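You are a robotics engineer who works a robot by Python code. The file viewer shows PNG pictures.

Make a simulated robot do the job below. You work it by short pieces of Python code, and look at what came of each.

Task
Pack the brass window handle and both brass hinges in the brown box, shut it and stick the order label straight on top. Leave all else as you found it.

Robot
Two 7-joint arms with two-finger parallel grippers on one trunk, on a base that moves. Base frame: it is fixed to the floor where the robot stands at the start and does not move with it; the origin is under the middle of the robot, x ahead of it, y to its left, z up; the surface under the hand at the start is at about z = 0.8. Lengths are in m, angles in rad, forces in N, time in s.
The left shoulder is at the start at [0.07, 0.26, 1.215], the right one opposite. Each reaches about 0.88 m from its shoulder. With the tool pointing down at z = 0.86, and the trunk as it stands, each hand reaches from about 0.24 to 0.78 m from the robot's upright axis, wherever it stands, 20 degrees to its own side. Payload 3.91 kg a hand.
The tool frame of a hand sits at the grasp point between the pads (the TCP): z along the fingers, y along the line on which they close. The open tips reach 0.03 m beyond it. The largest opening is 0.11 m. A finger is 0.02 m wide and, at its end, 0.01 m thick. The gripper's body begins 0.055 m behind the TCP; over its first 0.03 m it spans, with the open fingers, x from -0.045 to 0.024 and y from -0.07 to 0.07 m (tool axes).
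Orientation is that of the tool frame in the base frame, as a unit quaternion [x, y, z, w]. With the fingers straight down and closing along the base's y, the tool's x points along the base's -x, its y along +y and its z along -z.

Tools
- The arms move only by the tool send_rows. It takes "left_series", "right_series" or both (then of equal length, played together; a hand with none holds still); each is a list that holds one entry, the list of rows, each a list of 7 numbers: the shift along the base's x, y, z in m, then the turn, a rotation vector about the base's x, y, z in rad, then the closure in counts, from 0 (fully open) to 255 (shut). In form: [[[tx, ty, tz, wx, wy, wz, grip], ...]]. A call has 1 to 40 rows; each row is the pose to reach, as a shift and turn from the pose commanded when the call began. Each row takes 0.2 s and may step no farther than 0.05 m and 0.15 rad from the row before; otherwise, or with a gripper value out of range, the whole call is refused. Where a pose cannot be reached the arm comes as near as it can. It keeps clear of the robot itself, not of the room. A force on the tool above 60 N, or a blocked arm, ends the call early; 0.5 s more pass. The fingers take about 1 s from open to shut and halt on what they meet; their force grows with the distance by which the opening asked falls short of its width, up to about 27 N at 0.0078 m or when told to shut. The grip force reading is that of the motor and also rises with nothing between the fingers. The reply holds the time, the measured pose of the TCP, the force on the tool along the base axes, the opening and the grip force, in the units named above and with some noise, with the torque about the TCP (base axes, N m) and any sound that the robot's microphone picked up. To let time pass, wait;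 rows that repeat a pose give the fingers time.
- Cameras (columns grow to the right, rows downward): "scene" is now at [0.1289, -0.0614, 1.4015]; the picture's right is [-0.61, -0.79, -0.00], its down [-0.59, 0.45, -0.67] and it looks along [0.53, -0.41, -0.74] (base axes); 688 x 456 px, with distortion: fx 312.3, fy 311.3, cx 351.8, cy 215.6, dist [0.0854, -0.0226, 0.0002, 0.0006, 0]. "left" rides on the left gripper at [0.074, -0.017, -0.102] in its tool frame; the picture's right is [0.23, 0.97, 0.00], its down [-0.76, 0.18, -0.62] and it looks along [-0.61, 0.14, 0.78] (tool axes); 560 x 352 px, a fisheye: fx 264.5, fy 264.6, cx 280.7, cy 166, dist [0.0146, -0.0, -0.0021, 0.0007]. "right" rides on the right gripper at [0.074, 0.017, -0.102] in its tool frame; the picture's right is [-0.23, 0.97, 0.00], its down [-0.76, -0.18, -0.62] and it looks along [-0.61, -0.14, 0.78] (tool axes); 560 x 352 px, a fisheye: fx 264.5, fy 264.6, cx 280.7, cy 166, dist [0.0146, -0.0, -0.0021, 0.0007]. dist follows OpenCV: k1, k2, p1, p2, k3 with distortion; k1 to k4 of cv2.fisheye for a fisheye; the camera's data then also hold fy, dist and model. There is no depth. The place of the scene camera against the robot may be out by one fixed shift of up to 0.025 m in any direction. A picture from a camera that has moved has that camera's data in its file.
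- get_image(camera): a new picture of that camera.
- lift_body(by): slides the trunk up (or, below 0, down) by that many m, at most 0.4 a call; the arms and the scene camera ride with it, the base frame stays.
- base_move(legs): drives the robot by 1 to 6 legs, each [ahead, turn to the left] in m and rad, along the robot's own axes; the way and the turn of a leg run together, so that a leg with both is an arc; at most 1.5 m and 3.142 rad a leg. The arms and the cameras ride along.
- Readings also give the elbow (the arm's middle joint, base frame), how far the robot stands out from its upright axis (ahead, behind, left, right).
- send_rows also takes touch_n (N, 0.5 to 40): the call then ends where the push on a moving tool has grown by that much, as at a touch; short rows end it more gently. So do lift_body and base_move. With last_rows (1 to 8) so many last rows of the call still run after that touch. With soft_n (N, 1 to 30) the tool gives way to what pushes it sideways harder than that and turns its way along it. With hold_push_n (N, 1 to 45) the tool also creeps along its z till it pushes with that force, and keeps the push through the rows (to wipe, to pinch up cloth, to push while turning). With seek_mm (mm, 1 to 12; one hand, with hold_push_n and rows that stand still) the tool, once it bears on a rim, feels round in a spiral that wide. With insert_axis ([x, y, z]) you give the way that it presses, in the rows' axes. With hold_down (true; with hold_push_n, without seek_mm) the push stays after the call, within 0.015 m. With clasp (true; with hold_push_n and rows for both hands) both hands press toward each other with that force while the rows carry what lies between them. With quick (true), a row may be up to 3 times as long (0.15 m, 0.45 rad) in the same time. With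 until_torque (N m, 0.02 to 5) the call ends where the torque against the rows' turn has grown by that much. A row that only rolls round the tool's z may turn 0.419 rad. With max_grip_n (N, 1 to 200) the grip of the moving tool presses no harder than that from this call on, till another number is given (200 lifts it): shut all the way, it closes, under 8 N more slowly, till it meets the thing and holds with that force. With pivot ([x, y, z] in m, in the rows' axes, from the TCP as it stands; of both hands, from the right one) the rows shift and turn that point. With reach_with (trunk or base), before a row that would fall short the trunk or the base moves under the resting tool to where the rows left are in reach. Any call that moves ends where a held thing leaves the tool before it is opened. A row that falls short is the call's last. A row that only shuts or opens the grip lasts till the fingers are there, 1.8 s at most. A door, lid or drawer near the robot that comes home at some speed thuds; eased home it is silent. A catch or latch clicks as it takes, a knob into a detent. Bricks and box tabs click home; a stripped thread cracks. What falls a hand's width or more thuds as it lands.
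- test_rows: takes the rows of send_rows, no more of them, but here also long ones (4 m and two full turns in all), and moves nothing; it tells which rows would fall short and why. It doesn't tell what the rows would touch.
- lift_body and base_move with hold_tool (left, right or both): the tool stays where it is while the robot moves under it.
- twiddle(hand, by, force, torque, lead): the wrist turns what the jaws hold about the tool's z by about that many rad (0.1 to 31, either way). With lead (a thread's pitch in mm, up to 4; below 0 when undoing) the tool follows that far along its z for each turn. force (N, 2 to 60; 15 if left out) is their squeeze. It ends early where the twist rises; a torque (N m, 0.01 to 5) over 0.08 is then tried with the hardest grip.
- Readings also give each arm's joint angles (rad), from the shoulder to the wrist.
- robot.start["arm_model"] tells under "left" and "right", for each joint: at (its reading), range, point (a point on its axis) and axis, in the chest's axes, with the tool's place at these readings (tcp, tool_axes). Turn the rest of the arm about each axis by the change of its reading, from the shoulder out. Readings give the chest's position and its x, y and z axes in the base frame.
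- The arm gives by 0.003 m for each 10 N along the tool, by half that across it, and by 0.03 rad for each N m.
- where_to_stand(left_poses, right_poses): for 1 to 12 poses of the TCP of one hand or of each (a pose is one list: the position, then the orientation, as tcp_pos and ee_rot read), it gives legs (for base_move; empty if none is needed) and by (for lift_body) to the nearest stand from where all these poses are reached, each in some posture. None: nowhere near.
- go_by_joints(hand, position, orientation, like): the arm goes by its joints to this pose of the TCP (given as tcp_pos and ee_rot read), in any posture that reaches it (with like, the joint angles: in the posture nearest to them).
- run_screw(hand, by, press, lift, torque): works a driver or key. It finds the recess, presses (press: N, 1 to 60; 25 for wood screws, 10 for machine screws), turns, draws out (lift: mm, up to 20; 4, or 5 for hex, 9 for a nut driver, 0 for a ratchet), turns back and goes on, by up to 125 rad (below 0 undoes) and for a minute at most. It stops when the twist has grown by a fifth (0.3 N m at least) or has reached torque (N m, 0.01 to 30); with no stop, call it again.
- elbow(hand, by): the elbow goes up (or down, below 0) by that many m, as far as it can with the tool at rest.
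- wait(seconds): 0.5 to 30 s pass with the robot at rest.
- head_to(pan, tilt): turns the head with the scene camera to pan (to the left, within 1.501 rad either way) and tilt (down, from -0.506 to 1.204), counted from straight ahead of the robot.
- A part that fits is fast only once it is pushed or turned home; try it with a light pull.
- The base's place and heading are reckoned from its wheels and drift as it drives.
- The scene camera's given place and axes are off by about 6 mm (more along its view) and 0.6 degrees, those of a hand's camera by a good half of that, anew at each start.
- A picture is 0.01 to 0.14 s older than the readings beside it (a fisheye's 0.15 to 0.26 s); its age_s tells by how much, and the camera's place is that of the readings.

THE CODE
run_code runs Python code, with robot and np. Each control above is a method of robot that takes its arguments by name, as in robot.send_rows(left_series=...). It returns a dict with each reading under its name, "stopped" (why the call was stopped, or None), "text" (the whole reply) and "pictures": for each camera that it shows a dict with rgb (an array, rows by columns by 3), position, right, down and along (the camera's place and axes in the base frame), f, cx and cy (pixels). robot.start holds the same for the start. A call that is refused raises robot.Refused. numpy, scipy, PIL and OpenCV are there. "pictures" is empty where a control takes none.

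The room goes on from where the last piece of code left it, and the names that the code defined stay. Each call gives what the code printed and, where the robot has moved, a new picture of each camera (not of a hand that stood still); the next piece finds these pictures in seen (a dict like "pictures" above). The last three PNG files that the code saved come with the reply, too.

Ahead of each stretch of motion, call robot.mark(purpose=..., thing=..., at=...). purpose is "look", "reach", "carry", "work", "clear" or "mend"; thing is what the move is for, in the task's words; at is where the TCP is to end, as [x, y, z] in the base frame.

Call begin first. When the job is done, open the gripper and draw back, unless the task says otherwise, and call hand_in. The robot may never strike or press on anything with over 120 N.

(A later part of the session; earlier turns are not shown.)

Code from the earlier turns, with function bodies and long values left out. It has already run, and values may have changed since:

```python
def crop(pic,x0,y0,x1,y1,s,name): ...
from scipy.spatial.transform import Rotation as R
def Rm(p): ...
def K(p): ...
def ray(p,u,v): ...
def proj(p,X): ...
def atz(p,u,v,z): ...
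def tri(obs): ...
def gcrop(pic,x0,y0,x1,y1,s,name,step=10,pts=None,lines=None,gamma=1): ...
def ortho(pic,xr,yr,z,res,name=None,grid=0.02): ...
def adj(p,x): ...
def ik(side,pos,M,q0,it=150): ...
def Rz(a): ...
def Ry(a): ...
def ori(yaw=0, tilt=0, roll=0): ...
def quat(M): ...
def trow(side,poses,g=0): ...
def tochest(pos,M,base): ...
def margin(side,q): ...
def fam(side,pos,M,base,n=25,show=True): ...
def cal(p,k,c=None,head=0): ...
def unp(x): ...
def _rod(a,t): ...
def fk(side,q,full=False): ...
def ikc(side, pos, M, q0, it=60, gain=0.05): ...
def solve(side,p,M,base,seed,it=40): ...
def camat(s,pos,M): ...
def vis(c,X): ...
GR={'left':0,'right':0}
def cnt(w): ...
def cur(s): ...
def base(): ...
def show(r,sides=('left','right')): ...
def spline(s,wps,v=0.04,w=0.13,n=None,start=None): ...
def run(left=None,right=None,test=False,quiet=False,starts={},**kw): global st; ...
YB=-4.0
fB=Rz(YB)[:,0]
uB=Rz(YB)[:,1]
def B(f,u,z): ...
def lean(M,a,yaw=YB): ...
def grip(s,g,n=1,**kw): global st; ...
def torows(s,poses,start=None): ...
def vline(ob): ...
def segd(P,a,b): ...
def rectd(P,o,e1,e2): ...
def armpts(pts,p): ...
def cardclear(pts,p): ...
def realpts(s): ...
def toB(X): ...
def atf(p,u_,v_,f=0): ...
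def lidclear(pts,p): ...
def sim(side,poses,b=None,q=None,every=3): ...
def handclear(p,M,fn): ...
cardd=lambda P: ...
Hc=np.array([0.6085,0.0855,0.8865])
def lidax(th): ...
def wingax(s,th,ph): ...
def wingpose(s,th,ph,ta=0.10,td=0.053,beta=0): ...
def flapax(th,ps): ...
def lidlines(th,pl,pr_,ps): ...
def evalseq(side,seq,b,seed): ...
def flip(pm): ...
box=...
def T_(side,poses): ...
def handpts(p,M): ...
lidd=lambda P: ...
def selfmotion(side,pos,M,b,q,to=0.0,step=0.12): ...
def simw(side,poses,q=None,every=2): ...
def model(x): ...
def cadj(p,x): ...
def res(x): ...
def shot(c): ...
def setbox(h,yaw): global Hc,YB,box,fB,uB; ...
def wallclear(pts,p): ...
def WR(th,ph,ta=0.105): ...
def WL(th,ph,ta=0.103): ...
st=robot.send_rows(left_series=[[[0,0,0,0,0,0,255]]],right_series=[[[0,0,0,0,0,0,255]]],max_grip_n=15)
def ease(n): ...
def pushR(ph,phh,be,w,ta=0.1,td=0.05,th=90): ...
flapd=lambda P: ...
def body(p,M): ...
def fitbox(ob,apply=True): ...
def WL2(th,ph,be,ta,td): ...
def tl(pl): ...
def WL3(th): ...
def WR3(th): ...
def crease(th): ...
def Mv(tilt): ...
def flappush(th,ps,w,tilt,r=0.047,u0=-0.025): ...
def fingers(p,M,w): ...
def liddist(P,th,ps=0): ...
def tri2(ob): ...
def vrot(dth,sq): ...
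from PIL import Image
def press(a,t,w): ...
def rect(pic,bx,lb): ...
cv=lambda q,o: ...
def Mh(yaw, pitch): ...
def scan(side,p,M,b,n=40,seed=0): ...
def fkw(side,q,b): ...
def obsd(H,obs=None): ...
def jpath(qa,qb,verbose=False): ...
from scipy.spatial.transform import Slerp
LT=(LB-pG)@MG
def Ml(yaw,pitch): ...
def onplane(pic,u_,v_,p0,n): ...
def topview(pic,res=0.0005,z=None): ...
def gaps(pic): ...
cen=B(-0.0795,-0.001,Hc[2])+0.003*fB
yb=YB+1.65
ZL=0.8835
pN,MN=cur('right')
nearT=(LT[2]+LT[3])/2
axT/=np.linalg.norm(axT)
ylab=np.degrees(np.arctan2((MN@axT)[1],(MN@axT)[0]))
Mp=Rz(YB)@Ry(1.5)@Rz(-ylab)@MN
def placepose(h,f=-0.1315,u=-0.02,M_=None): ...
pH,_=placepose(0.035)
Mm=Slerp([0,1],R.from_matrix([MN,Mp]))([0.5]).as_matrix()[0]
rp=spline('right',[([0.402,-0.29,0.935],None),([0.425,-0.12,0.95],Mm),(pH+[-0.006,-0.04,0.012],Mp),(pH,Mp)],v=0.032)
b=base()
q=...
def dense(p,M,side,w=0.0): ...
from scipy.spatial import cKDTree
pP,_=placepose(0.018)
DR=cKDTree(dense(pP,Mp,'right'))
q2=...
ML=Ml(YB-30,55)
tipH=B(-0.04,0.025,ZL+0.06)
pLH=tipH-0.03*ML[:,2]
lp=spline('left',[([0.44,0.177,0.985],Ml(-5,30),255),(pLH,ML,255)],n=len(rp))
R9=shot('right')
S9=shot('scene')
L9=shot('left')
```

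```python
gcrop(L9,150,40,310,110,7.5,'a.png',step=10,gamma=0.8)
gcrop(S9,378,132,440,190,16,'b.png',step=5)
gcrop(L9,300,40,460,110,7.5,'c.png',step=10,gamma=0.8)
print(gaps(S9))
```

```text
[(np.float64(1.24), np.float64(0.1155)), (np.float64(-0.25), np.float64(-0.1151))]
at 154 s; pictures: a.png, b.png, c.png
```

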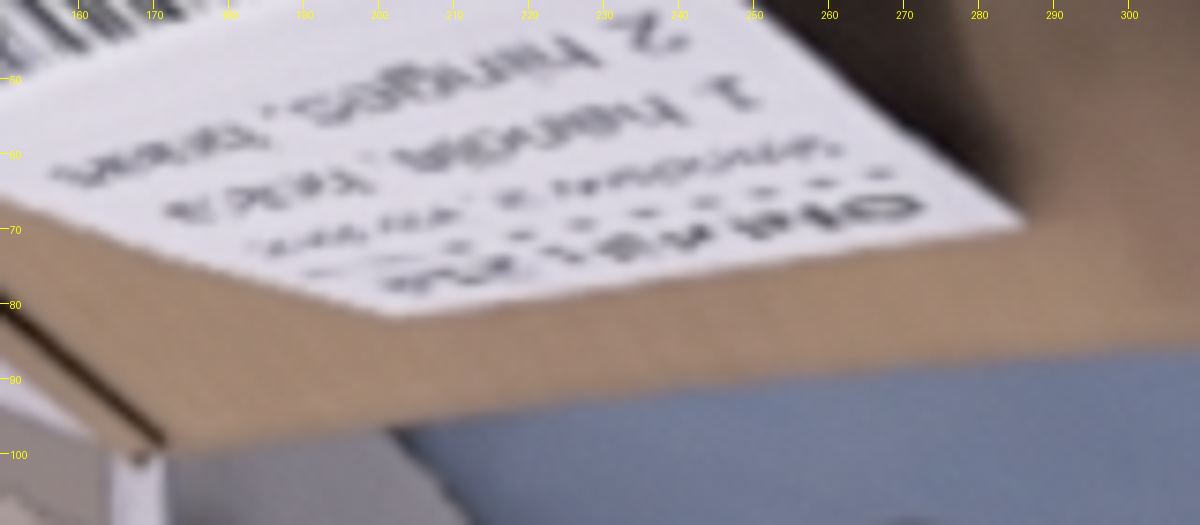

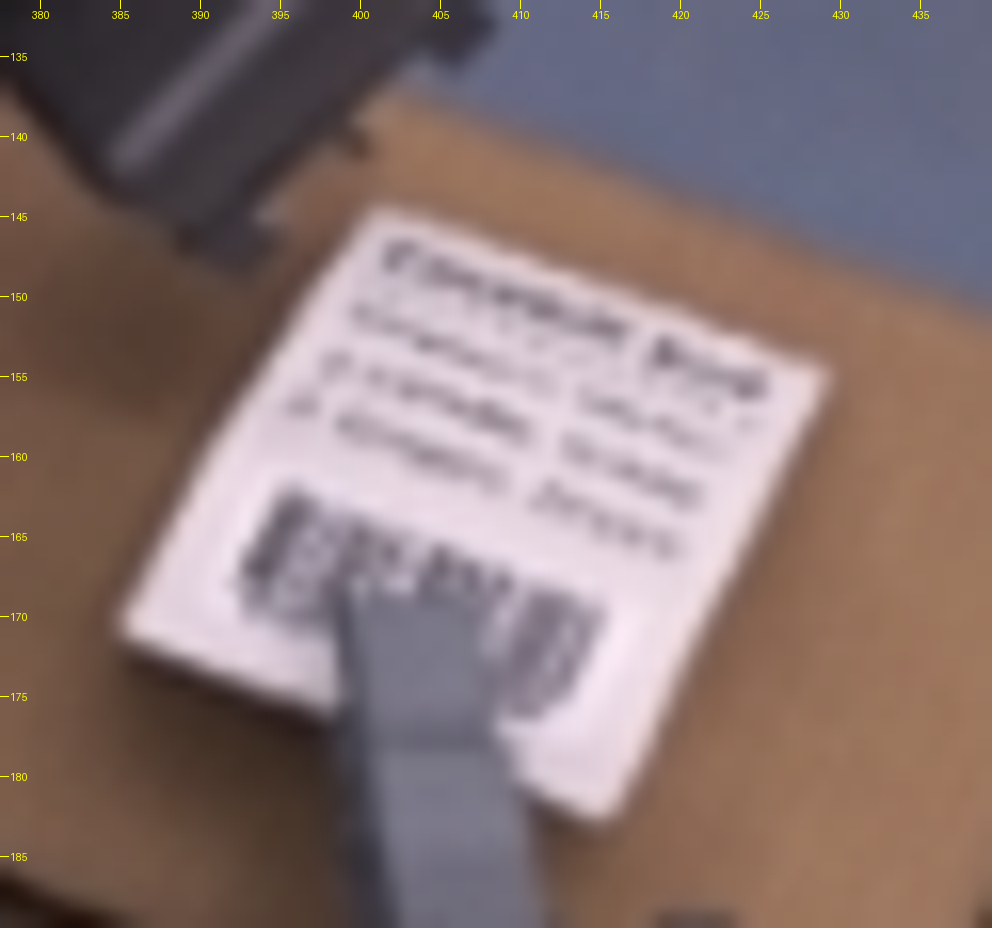

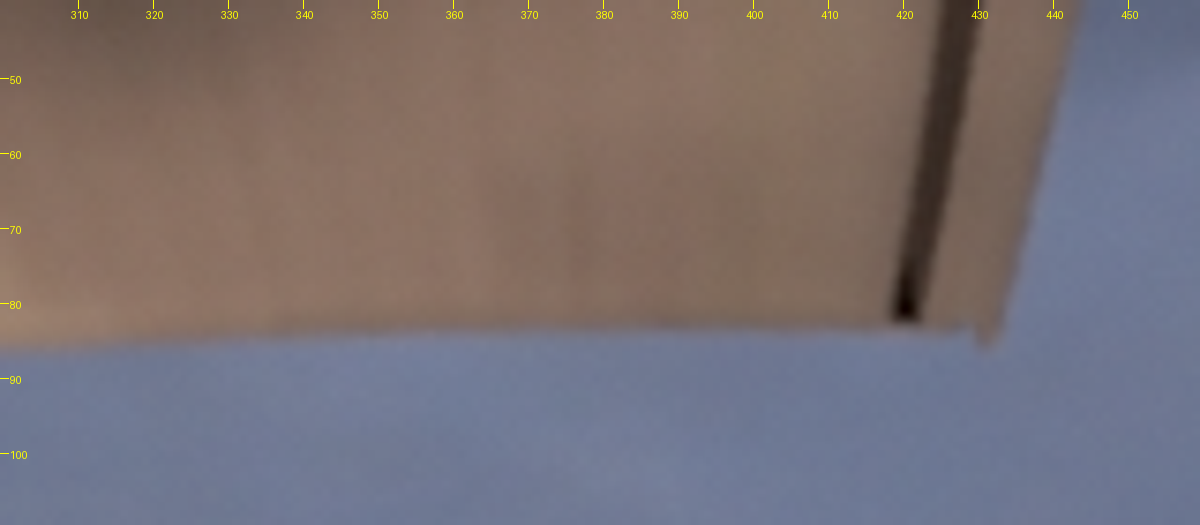

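```python
def ang(a,b_): d=a-b_; return np.degrees(np.arctan2(-d[0],d[1]))
for dz in (0,0.003,0.006):
    a=toB(atz(L9,286.5,69.3,ZL+dz)); c=toB(atz(L9,202,81.7,ZL+dz)); print('L far',dz,a.round(4),c.round(4),ang(a,c).round(2),np.linalg.norm(a-c).round(4))
    a=toB(atz(S9,400.8,144.1,ZL+dz)); c=toB(atz(S9,429.6,154.7,ZL+dz)); print('S far',dz,a.round(4),c.round(4),ang(a,c).round(2),np.linalg.norm(a-c).round(4))
bk=[toB(atz(L9,*q,ZL)) for q in ((420,83.6),(350,83.8),(305,85.7),(250,89.8),(205,96),(172,100))]; print(np.round(bk,4), ang(bk[0],bk[-1]))
print('gap ends',toB(atz(L9,420.3,81,ZL)).round(4),toB(atz(L9,171,98.3,ZL)).round(4))
a=toB(atz(S9,384.6,171.0,ZL+0.035)); c=toB(atz(S9,415.5,183.3,ZL+0.035)); print('S near',a.round(4),c.round(4),ang(a,c).round(2))
print('fl',[toB(tri([(S9,400.8,144.1),(L9,286.5,69.3)])[0]).round(4)],'fr',toB(tri([(S9,429.6,154.7),(L9,202,81.7)])[0]).round(4))
print('lid corner BR',toB(tri([(S9,453.7,157.3),(L9,171,98.3)])[0]).round(4))
p,M=cur('right'); print('label yaw by the hand',np.degrees(np.arctan2((M@axT)[1],(M@axT)[0]))-YB, toB(p+M@nearT))
```

```text
L far 0 [-0.0194  0.0138  0.0005] [-0.0189 -0.0636  0.0005] 0.42 0.0773
S far 0 [-0.0229  0.0195  0.0005] [-0.022  -0.0581  0.0005] 0.7 0.0776
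L far 0.003 [-0.023   0.0153  0.0035] [-0.0224 -0.0602  0.0035] 0.42 0.0755
S far 0.003 [-0.0252  0.019   0.0035] [-0.0242 -0.0583  0.0035] 0.7 0.0772
L far 0.006 [-0.0265  0.0168  0.0065] [-0.0259 -0.0568  0.0065] 0.42 0.0736
S far 0.006 [-0.0274  0.0185  0.0065] [-0.0265 -0.0584  0.0065] 0.7 0.0769
[[ 0.0047  0.1126  0.0005]
 [ 0.0039  0.0581  0.0005]
 [ 0.0032  0.0221  0.0005]
 [ 0.002  -0.0263  0.0005]
 [ 0.0028 -0.0747  0.0005]
 [ 0.0009 -0.1164  0.0005]] -0.9595211553569881
gap ends [0.0014 0.1125 0.0005] [-0.0023 -0.1151  0.0005]
S near [-0.1359  0.0183  0.0355] [-0.1355 -0.0586  0.0355] 0.28
fl [array([-0.0294,  0.018 ,  0.009 ])] fr [-0.0249 -0.0582  0.0051]
lid corner BR [-0.0035 -0.1144  0.0008]
label yaw by the hand -0.029244240414137757 [-0.1322 -0.0184  0.0347]
at 154 s; pictures: none, as the robot has not moved
```

```python
Mp2=Rz(-0.4)@M
pP,_=placepose(0.018,f=-0.1345,u=-0.019,M_=Mp2)
ML=Ml(YB-30,55)
def lcontact(f,u,h,M_=None):
    M_=ML if M_ is None else M_
    return B(f,u,ZL+h)-M_@[0.01,0,0.03],M_
pT,_=lcontact(-0.037,-0.02,0.018)
rp=spline('right',[(pP,Mp2)],n=4); rp=rp+[rp[-1]]
lp=spline('left',[(pT+[0,0.012,0.018],ML),(pT,ML)],n=5)
run(left=lp,right=rp,test=True)
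robot.mark(purpose='carry',thing='order label',at=[float(x) for x in pP])
r=run(left=lp,right=rp)
R9=shot('right'); S9=shot('scene'); L9=shot('left')
gcrop(S9,330,105,475,240,7,'a.png',step=10,lines=box)
gcrop(L9,100,0,460,200,3.3,'b.png',step=20)
gcrop(R9,200,0,380,200,5,'c.png',step=20,gamma=0.7)
```

```text
5 rows: every row is in reach
t 155.0 stopped: None
left pos [0.5711, 0.0777, 0.9331] rot [0.23, 0.927, -0.071, 0.29] F [0.2, 0.2, 0.8] M [0.02, 0.0, -0.02] w 0.0 g 0.1 
   q [0.426, -0.122, -0.372, 1.257, -0.468, -1.061, 0.168] elbow [0.1809, 0.2093, 1.0839]
right pos [0.475, 0.0555, 0.9013] rot [0.636, -0.359, 0.329, -0.599] F [0.3, -0.6, -0.4] M [-0.01, -0.03, 0.0] w 0.0002 g 11.1 
   q [0.227, 0.124, -1.297, 1.175, 0.89, 0.009, -1.049] elbow [0.2051, -0.2781, 1.0445]
base [-0.0216, -0.0459, 0.231] chest [-0.0174, -0.0457, 1.4116]
>> left joints allow a turn about the tool's z of: [5.236, -0.175]
>> right joints allow a turn about the tool's z of: [3.491, -2.618]
at 155 s; pictures: scene, right, left, a.png, b.png, c.png
```

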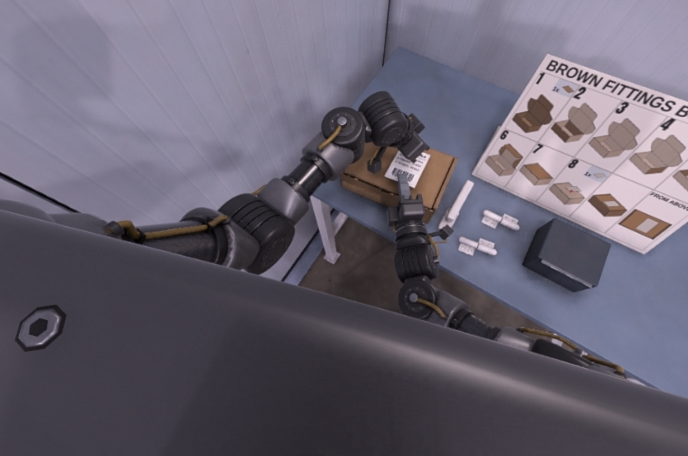

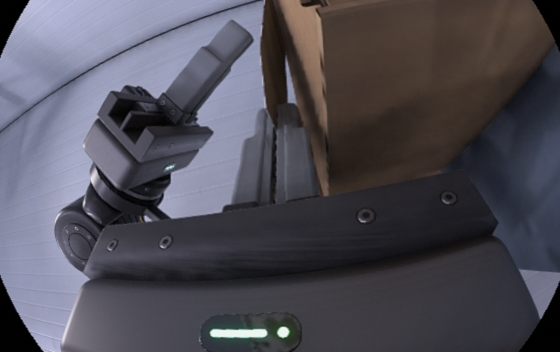

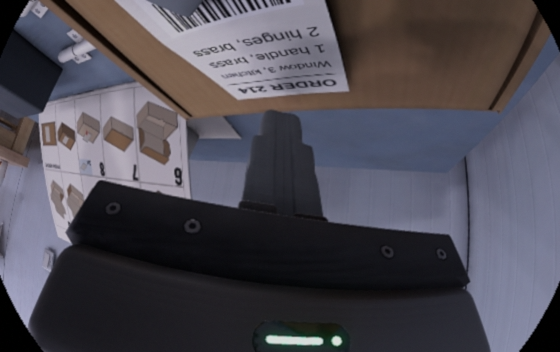

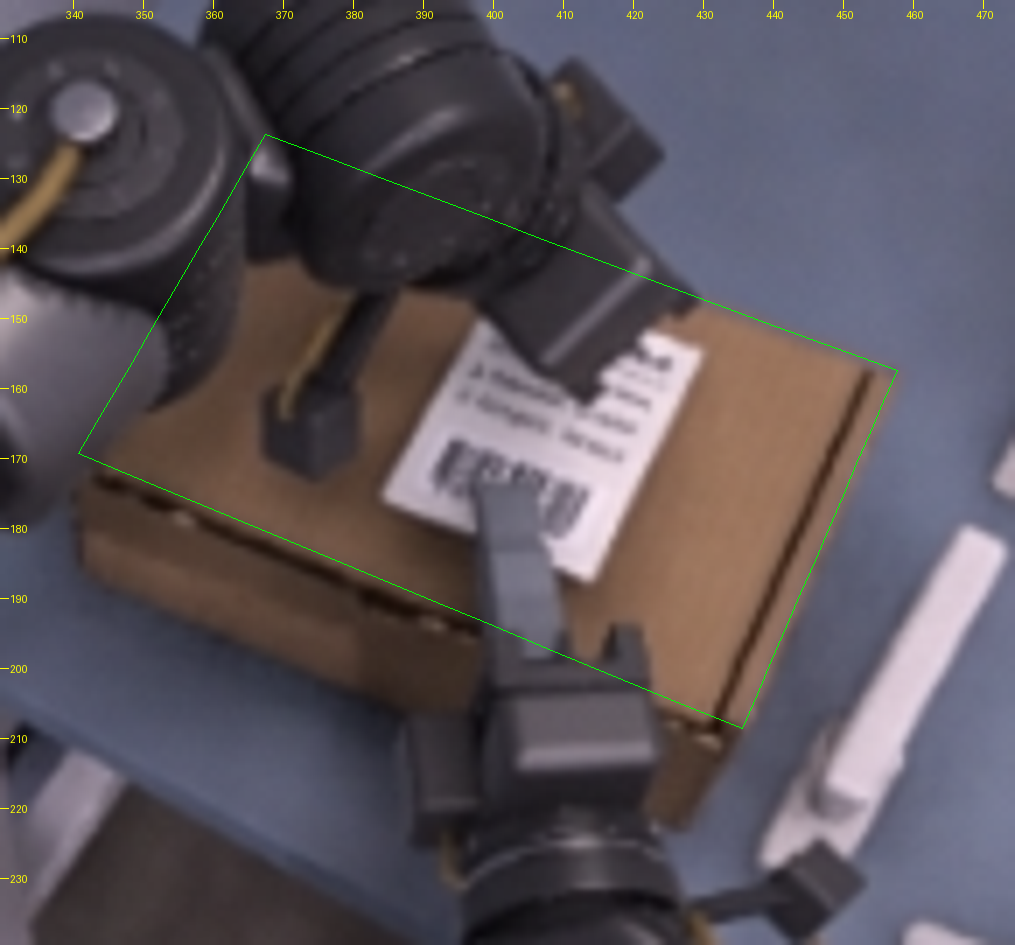

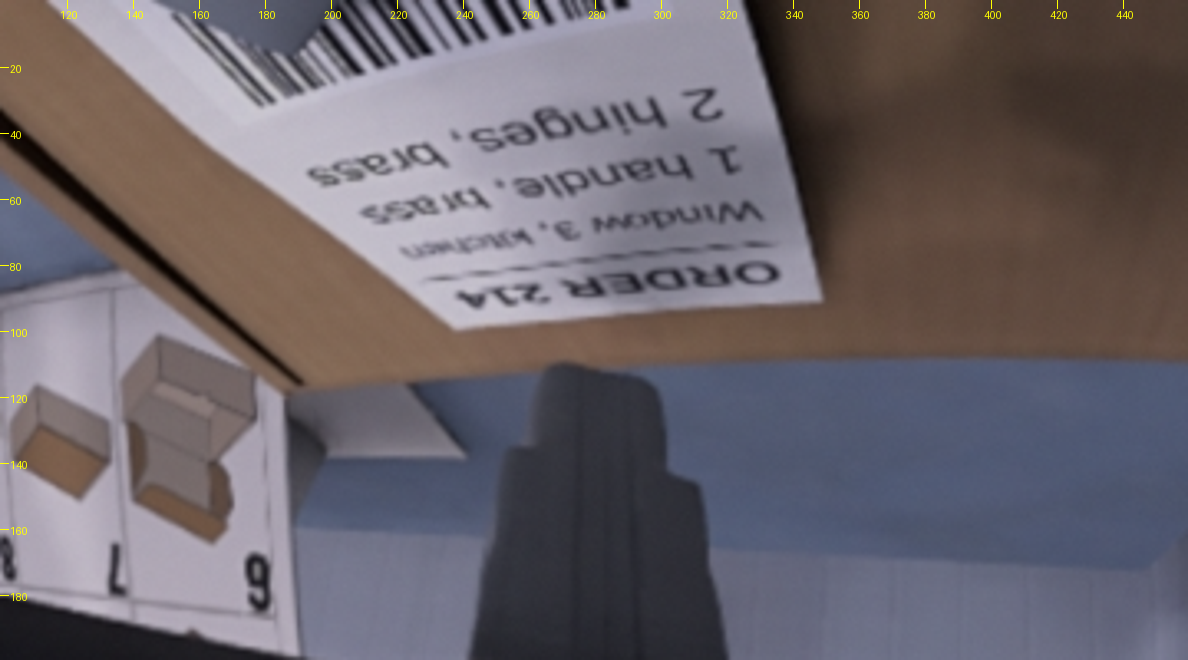

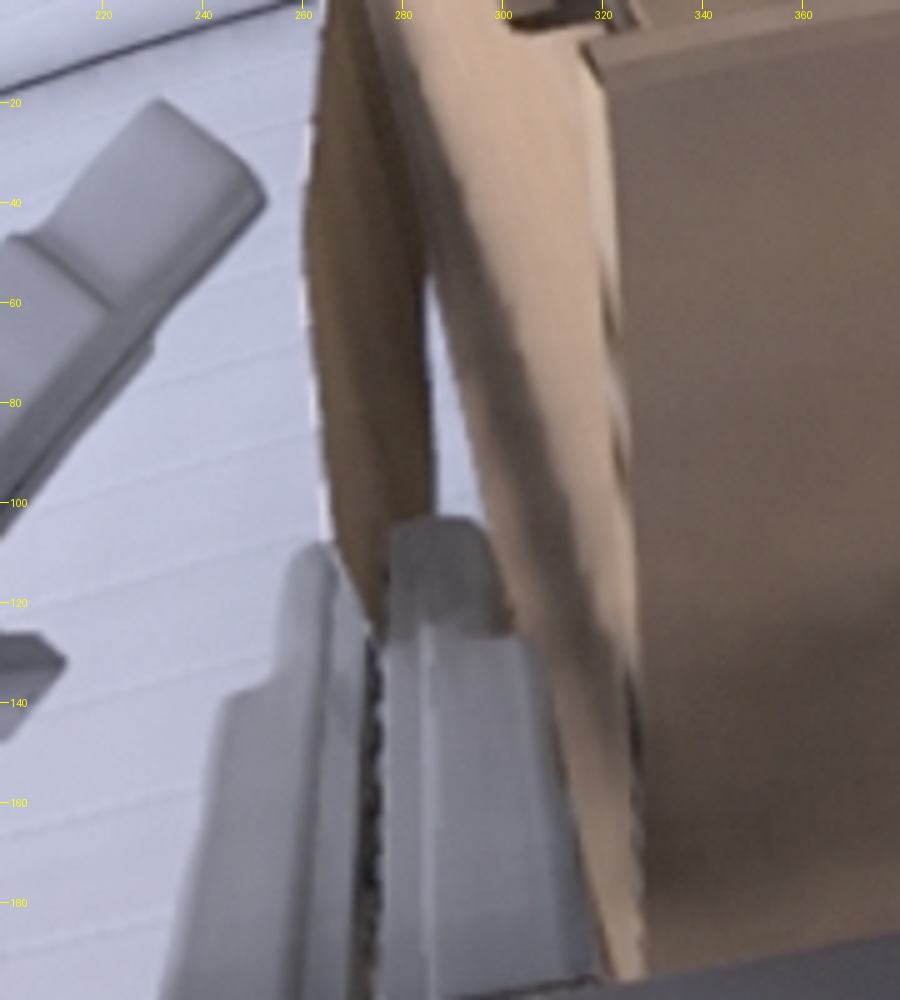

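```python
a=toB(atz(L9,348.5,90.3,ZL)); c=toB(atz(L9,236.3,99.0,ZL)); print('L far',a.round(4),c.round(4),ang(a,c).round(2),np.linalg.norm(a-c).round(4))
bk=[toB(atz(L9,*q,ZL)) for q in ((450,108.4),(400,107.7),(320,108.2),(250,111.2),(200,116.3))]; print(np.round(bk,4), ang(bk[0],bk[-1]))
a2=toB(atz(S9,383.6,175.6,ZL+0.018)); c2=toB(atz(S9,413.9,187.7,ZL+0.018)); f2=toB(atz(S9,430,154.6,ZL)); print('S near',a2.round(4),c2.round(4),ang(a2,c2).round(2),'side',f2.round(4),np.degrees(np.arctan2((f2-c2)[1],(f2-c2)[0])))
err=ang(a,c)-ang(bk[0],bk[-1]); print('err',err)
if abs(err)<1.6:
    pD,_=lcontact(-0.037,-0.02,-0.006)
    lp=spline('left',[(pD,ML)],n=7)
    robot.mark(purpose='work',thing='order label',at=[float(x) for x in pD])
    r=run(left=lp,touch_n=7); show(r,['right'])
    p_,M_=cur('left'); print(toB(p_+M_@[0.01,0,0.03]))
    R9=shot('right'); S9=shot('scene'); L9=shot('left')
    gcrop(S9,330,105,475,240,7,'a.png',step=10,lines=box)
    gcrop(L9,100,0,460,200,3.3,'b.png',step=20)
    gcrop(R9,200,0,380,200,5,'c.png',step=20,gamma=0.7)
```

```text
L far [-0.0267  0.0139  0.0005] [-0.0268 -0.0585  0.0005] -0.02 0.0724
[[-0.0062  0.0781  0.0005]
 [-0.0064  0.0449  0.0005]
 [-0.0081 -0.0066  0.0005]
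 [-0.01   -0.0562  0.0005]
 [-0.0095 -0.1006  0.0005]] -1.0577998909519823
S near [-0.1383  0.0178  0.0185] [-0.1377 -0.0593  0.0185] 0.38 side [-0.0213 -0.0594  0.0005] -0.041925970223349436
err 1.0367825168365032
t 156.8 stopped: stopped in row 7 (left hand): the force on the tool changed by as much as was asked; the commanded pose now lies on the row's line, as far along as the tool got
left pos [0.5705, 0.0756, 0.9161] rot [0.23, 0.926, -0.071, 0.29] F [0.1, 0.1, 1.2] M [-0.02, 0.02, 0.0] w 0.0 g 0.0 
   q [0.426, -0.113, -0.398, 1.208, -0.431, -1.009, 0.152] elbow [0.1813, 0.2132, 1.0847]
base [-0.0216, -0.0459, 0.231] chest [-0.0178, -0.0453, 1.4115]
>> left joints allow a turn about the tool's z of: [5.236, -0.175]
>> stopped in row 7 (left hand): the force on the tool changed by as much as was asked; the commanded pose now lies on the row's line, as far along as the tool got
t 156.8 stopped: stopped in row 7 (left hand): the force on the tool changed by as much as was asked; the commanded pose now lies on the row's line, as far along as the tool got
right pos [0.4753, 0.0557, 0.9016] rot [0.636, -0.359, 0.328, -0.599] F [0.6, 0.8, -0.7] M [0.02, 0.03, 0.0] w 0.0002 g 11.0 
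   q [0.227, 0.126, -1.295, 1.175, 0.888, 0.009, -1.047] elbow [0.2031, -0.2755, 1.0431]
base [-0.0216, -0.0459, 0.231] chest [-0.0178, -0.0453, 1.4115]
>> left joints allow a turn about the tool's z of: [5.236, -0.175]
>> stopped in row 7 (left hand): the force on the tool changed by as much as was asked; the commanded pose now lies on the row's line, as far along as the tool got
[-0.0366 -0.0212  0.0028]
at 157 s; pictures: scene, left, a.png, b.png, c.png
```

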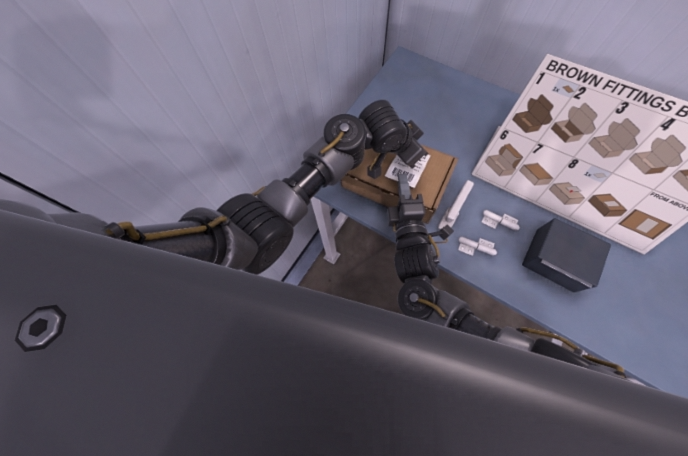

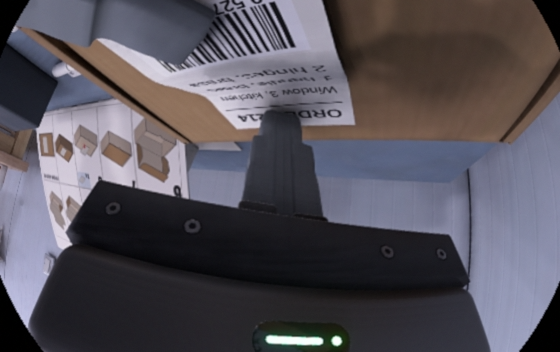

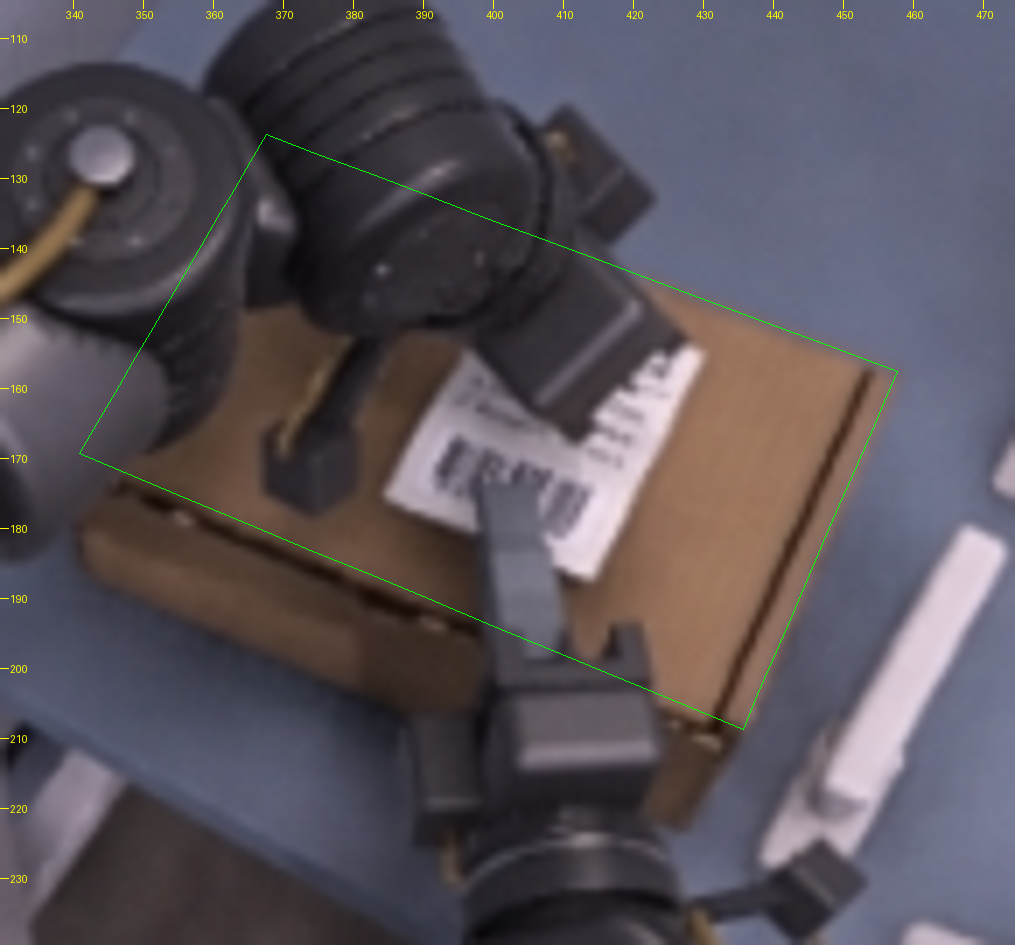

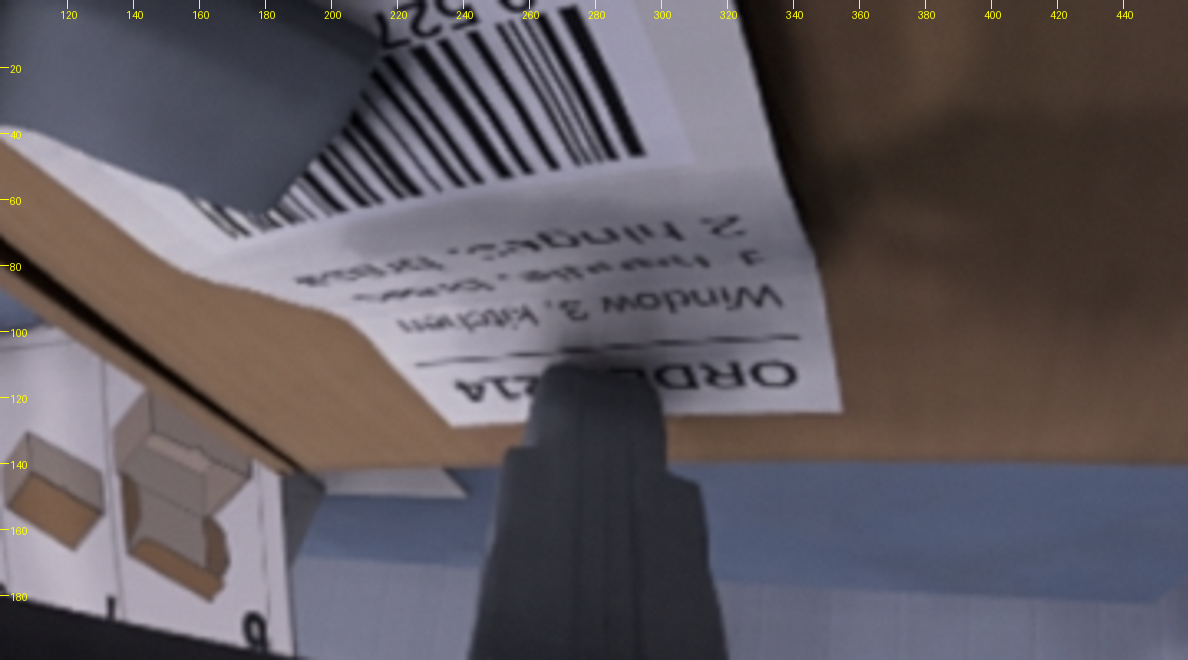

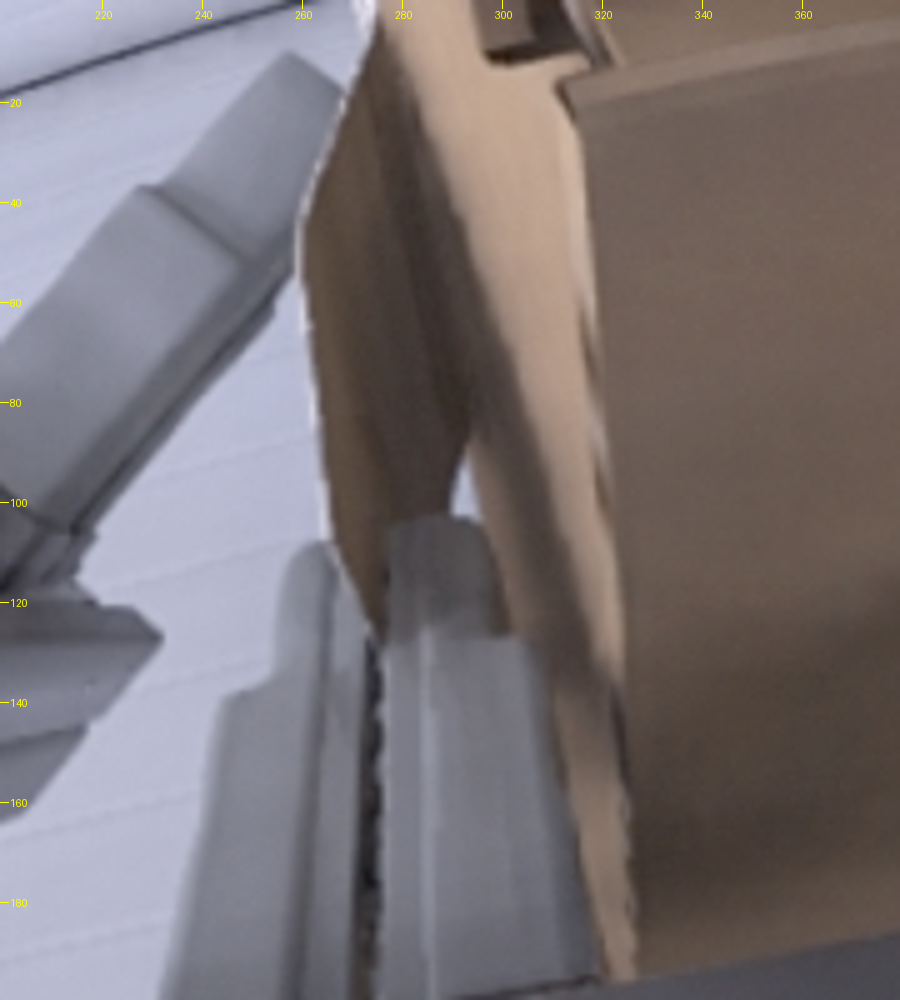

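```python
pl,Ml_=cur('left'); p,M=cur('right'); zb=M[:,2].copy(); zb[2]=0; zb/=np.linalg.norm(zb)
g1=cnt(0.009)
p1=p+[0,0,0.002]
rp=[(p1,M,g1)]
GR['right']=g1
rp+=spline('right',[(p1-0.02*zb,M,g1),(p1-0.05*zb+[0,0,0.001],M,g1)],v=0.014,start=(p1,M))
GR['right']=255
lp=[(pl+[0,0,-0.0018],Ml_,255)]*len(rp)
run(left=lp,right=rp,test=True)
robot.mark(purpose='clear',thing='order label',at=[float(x) for x in rp[-1][0]])
r=run(left=lp,right=rp)
R9=shot('right'); S9=shot('scene'); L9=shot('left')
gcrop(S9,330,105,475,240,7,'a.png',step=10,lines=box)
gcrop(L9,60,0,460,200,3,'b.png',step=20)
gcrop(R9,200,0,380,200,5,'c.png',step=20,gamma=0.7)
```

```text
6 rows: every row is in reach
t 158.7 stopped: None
left pos [0.5698, 0.0757, 0.9148] rot [0.23, 0.926, -0.071, 0.29] F [-1.4, 0.4, 4.3] M [0.0, -0.02, 0.0] w 0.0 g 0.0 
   q [0.426, -0.113, -0.4, 1.206, -0.429, -1.005, 0.152] elbow [0.1813, 0.2132, 1.0847]
right pos [0.4329, 0.0293, 0.9043] rot [0.636, -0.358, 0.328, -0.6] F [-0.6, 0.2, 0.1] M [0.02, -0.01, 0.01] w 0.0089 g 0.1 
   q [0.145, 0.197, -1.328, 1.321, 0.949, 0.007, -1.117] elbow [0.1816, -0.3127, 1.0415]
base [-0.0216, -0.046, 0.231] chest [-0.0174, -0.0454, 1.4135]
>> left joints allow a turn about the tool's z of: [5.236, -0.175]
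>> right joints allow a turn about the tool's z of: [4.363, -2.269]
at 159 s; pictures: scene, right, a.png, b.png, c.png
```

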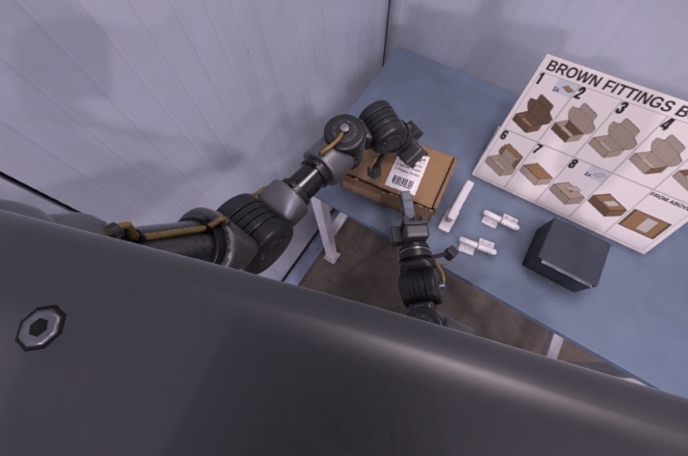

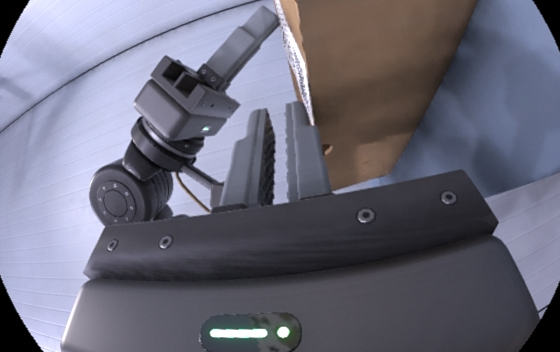

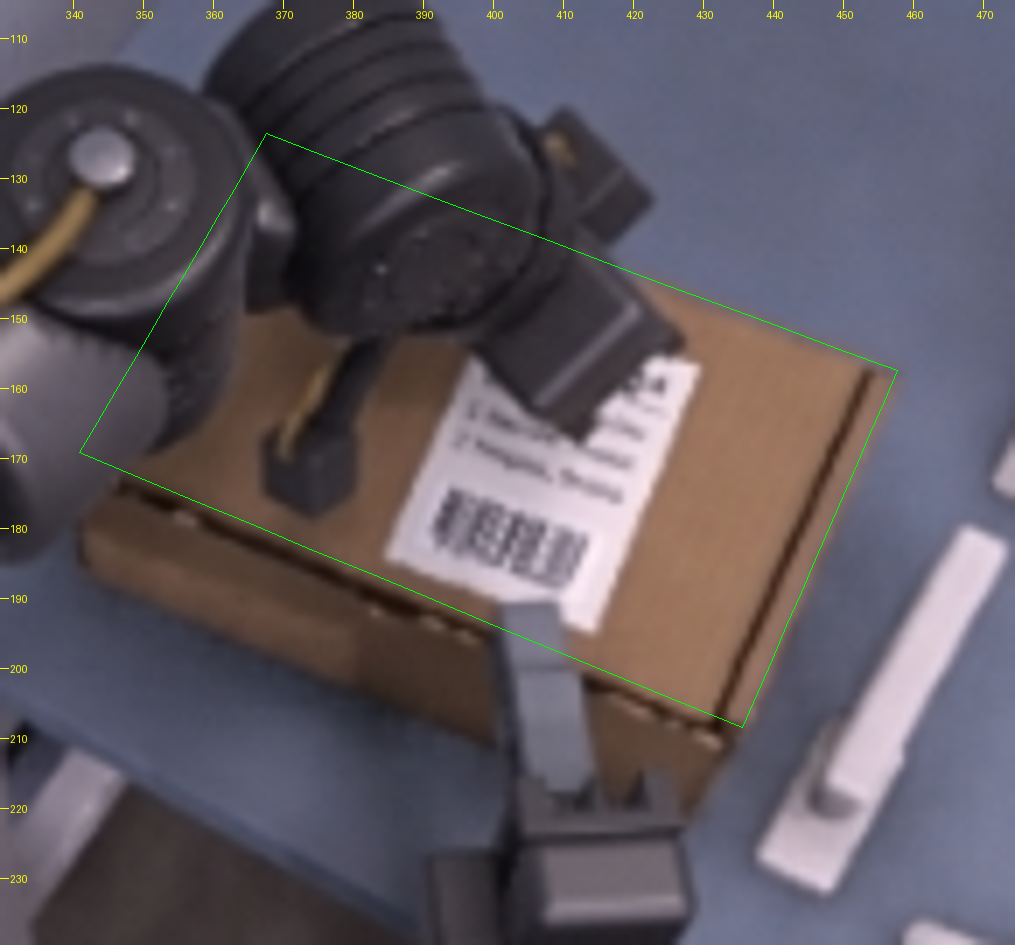

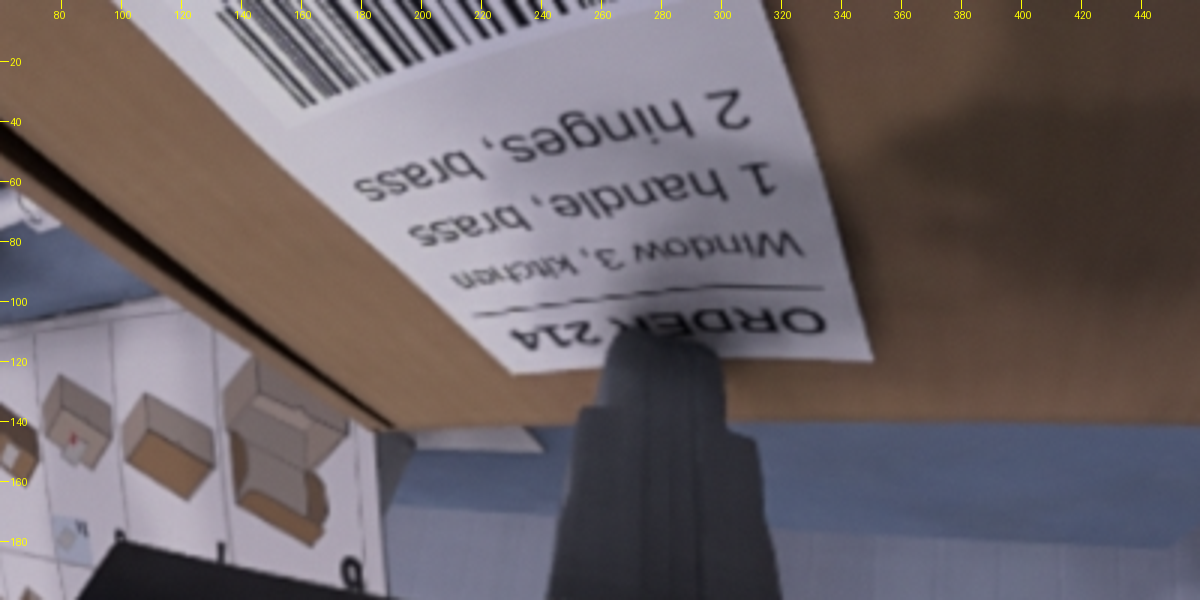

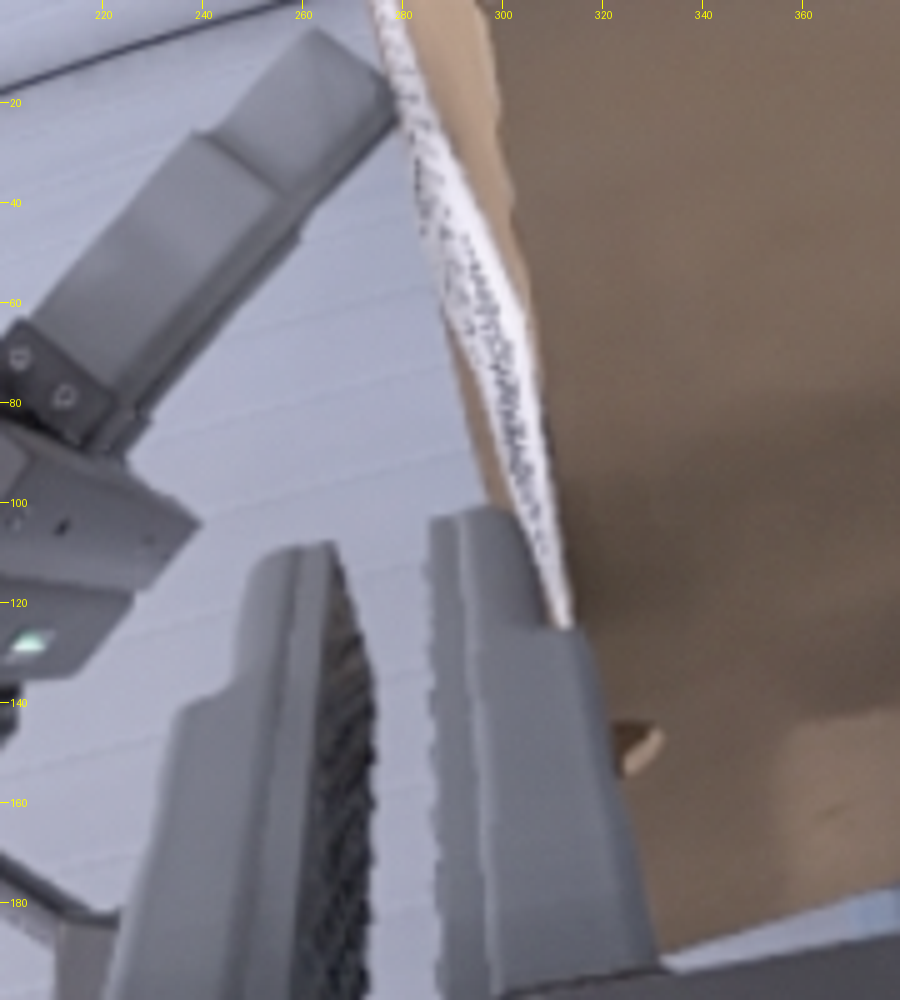

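```python
def labfit(pic):
    a,fs,us=topview(pic); a=a.astype(float); 
    wht=a[:,:,2]-0.55*a[:,:,0]    # label is bluish white, board is brown
    return a,fs,us,wht
a,fs,us,wht=labfit(S9)
Image.fromarray(a.astype(np.uint8)).resize((1200,880),Image.BICUBIC).save('a.png')
def edge_u(wht,fs,us,f0,f1,u0,sgn):
    P=[]
    for i in np.where((fs<f0)&(fs>f1))[0]:
        j=np.where(abs(us-u0)<0.009)[0]; g=np.gradient(wht[i,j])*sgn; g=np.maximum(g-0.5*g.max(),0); P.append((fs[i],(us[j]*g).sum()/g.sum()))
    P=np.array(P); k=np.polyfit(P[:,0]+0.08,P[:,1],1); return np.degrees(k[0]).round(2),k[1].round(4)
print('left edge',edge_u(wht,fs,us,-0.07,-0.135,0.016,1),'right edge',edge_u(wht,fs,us,-0.035,-0.135,-0.062,-1))
for nm,q in (('fr',(429.4,156.6)),('nr',(414.5,195.0)),('nl',(384.0,183.7))): print(nm,toB(atz(S9,*q,ZL)).round(4))
a_=toB(atz(L9,350.3,119.3,ZL)); c_=toB(atz(L9,229.3,124.2,ZL)); print('L far',a_.round(4),c_.round(4),ang(a_,c_).round(2))
bk=[toB(atz(L9,*q,ZL)) for q in ((450,141),(400,140.2),(320,139.8),(240,141),(200,142.7))]; print(np.round(bk,4), ang(bk[0],bk[-1]))
l2=toB(atz(L9,314,0,ZL)); r2=toB(atz(L9,96,0,ZL)); print(np.degrees(np.arctan2((a_-l2)[1],(a_-l2)[0])),np.degrees(np.arctan2((c_-r2)[1],(c_-r2)[0])))
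g1_=toB(atz(L9,189,141,ZL)); g2_=toB(atz(L9,61,44.5,ZL)); print('gap',np.degrees(np.arctan2((g1_-g2_)[1],(g1_-g2_)[0])))
```

```text
left edge (np.float64(2.97), np.float64(0.0139)) right edge (np.float64(2.86), np.float64(-0.0634))
fr [-0.0278 -0.06    0.0005]
nr [-0.1453 -0.0669  0.0005]
nl [-0.1485  0.0108  0.0005]
L far [-0.0243  0.0139  0.0005] [-0.025  -0.0628  0.0005] -0.53
[[ 0.0046  0.0785  0.0005]
 [ 0.0043  0.0443  0.0005]
 [ 0.0031 -0.0088  0.0005]
 [ 0.002  -0.0686  0.0005]
 [ 0.0023 -0.1061  0.0005]] -0.7287415721111414
1.9815186833359162 0.6291046016097565
gap -2.3208337347573273
at 159 s; pictures: a.png
```

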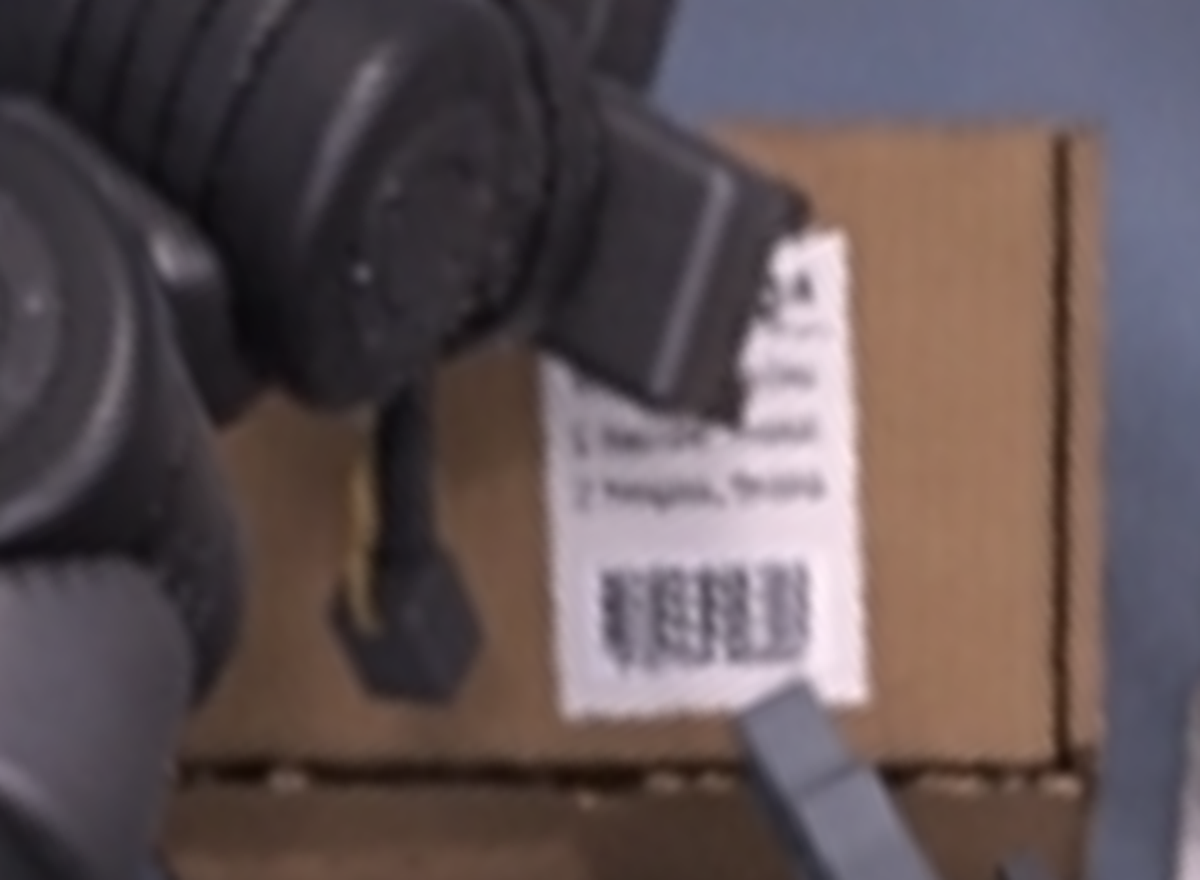

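```python
pl,Ml_=cur('left'); c=pl+Ml_@[0.01,0,0.03]
lp=[]
for s in (0.2,0.55,0.85,1.0):
    Rr=Rz(-3.0*s); lp.append((c+0.004*s*fB+0.001*s*uB+Rr@(pl-c),Rr@Ml_,255))
run(left=lp,test=True)
robot.mark(purpose='mend',thing='order label',at=[float(x) for x in lp[-1][0]])
r=run(left=lp)
S9=shot('scene'); L9=shot('left')
a,fs,us,wht=labfit(S9)
Image.fromarray(a.astype(np.uint8)).resize((1200,880),Image.BICUBIC).save('a.png')
print('left edge',edge_u(wht,fs,us,-0.075,-0.135,0.016,1),'right edge',edge_u(wht,fs,us,-0.04,-0.135,-0.061,-1),gaps(S9))
gcrop(L9,60,0,460,200,3,'b.png',step=20)
```

```text
4 rows: every row is in reach
t 159.8 stopped: None
left pos [0.5727, 0.078, 0.9162] rot [0.252, 0.92, -0.078, 0.289] F [-2.6, 0.8, 3.2] M [-0.01, 0.03, -0.03] w 0.0 g 0.1 
   q [0.447, -0.115, -0.368, 1.171, -0.494, -0.99, 0.134] elbow [0.1874, 0.2145, 1.0884]
base [-0.0216, -0.046, 0.231] chest [-0.0174, -0.0453, 1.4135]
>> left joints allow a turn about the tool's z of: [5.236, -0.175]
left edge (np.float64(2.92), np.float64(0.0138)) right edge (np.float64(2.85), np.float64(-0.0633)) [(np.float64(-0.99), np.float64(0.1118)), (np.float64(-0.21), np.float64(-0.1149))]
at 160 s; pictures: scene, left, a.png, b.png
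```

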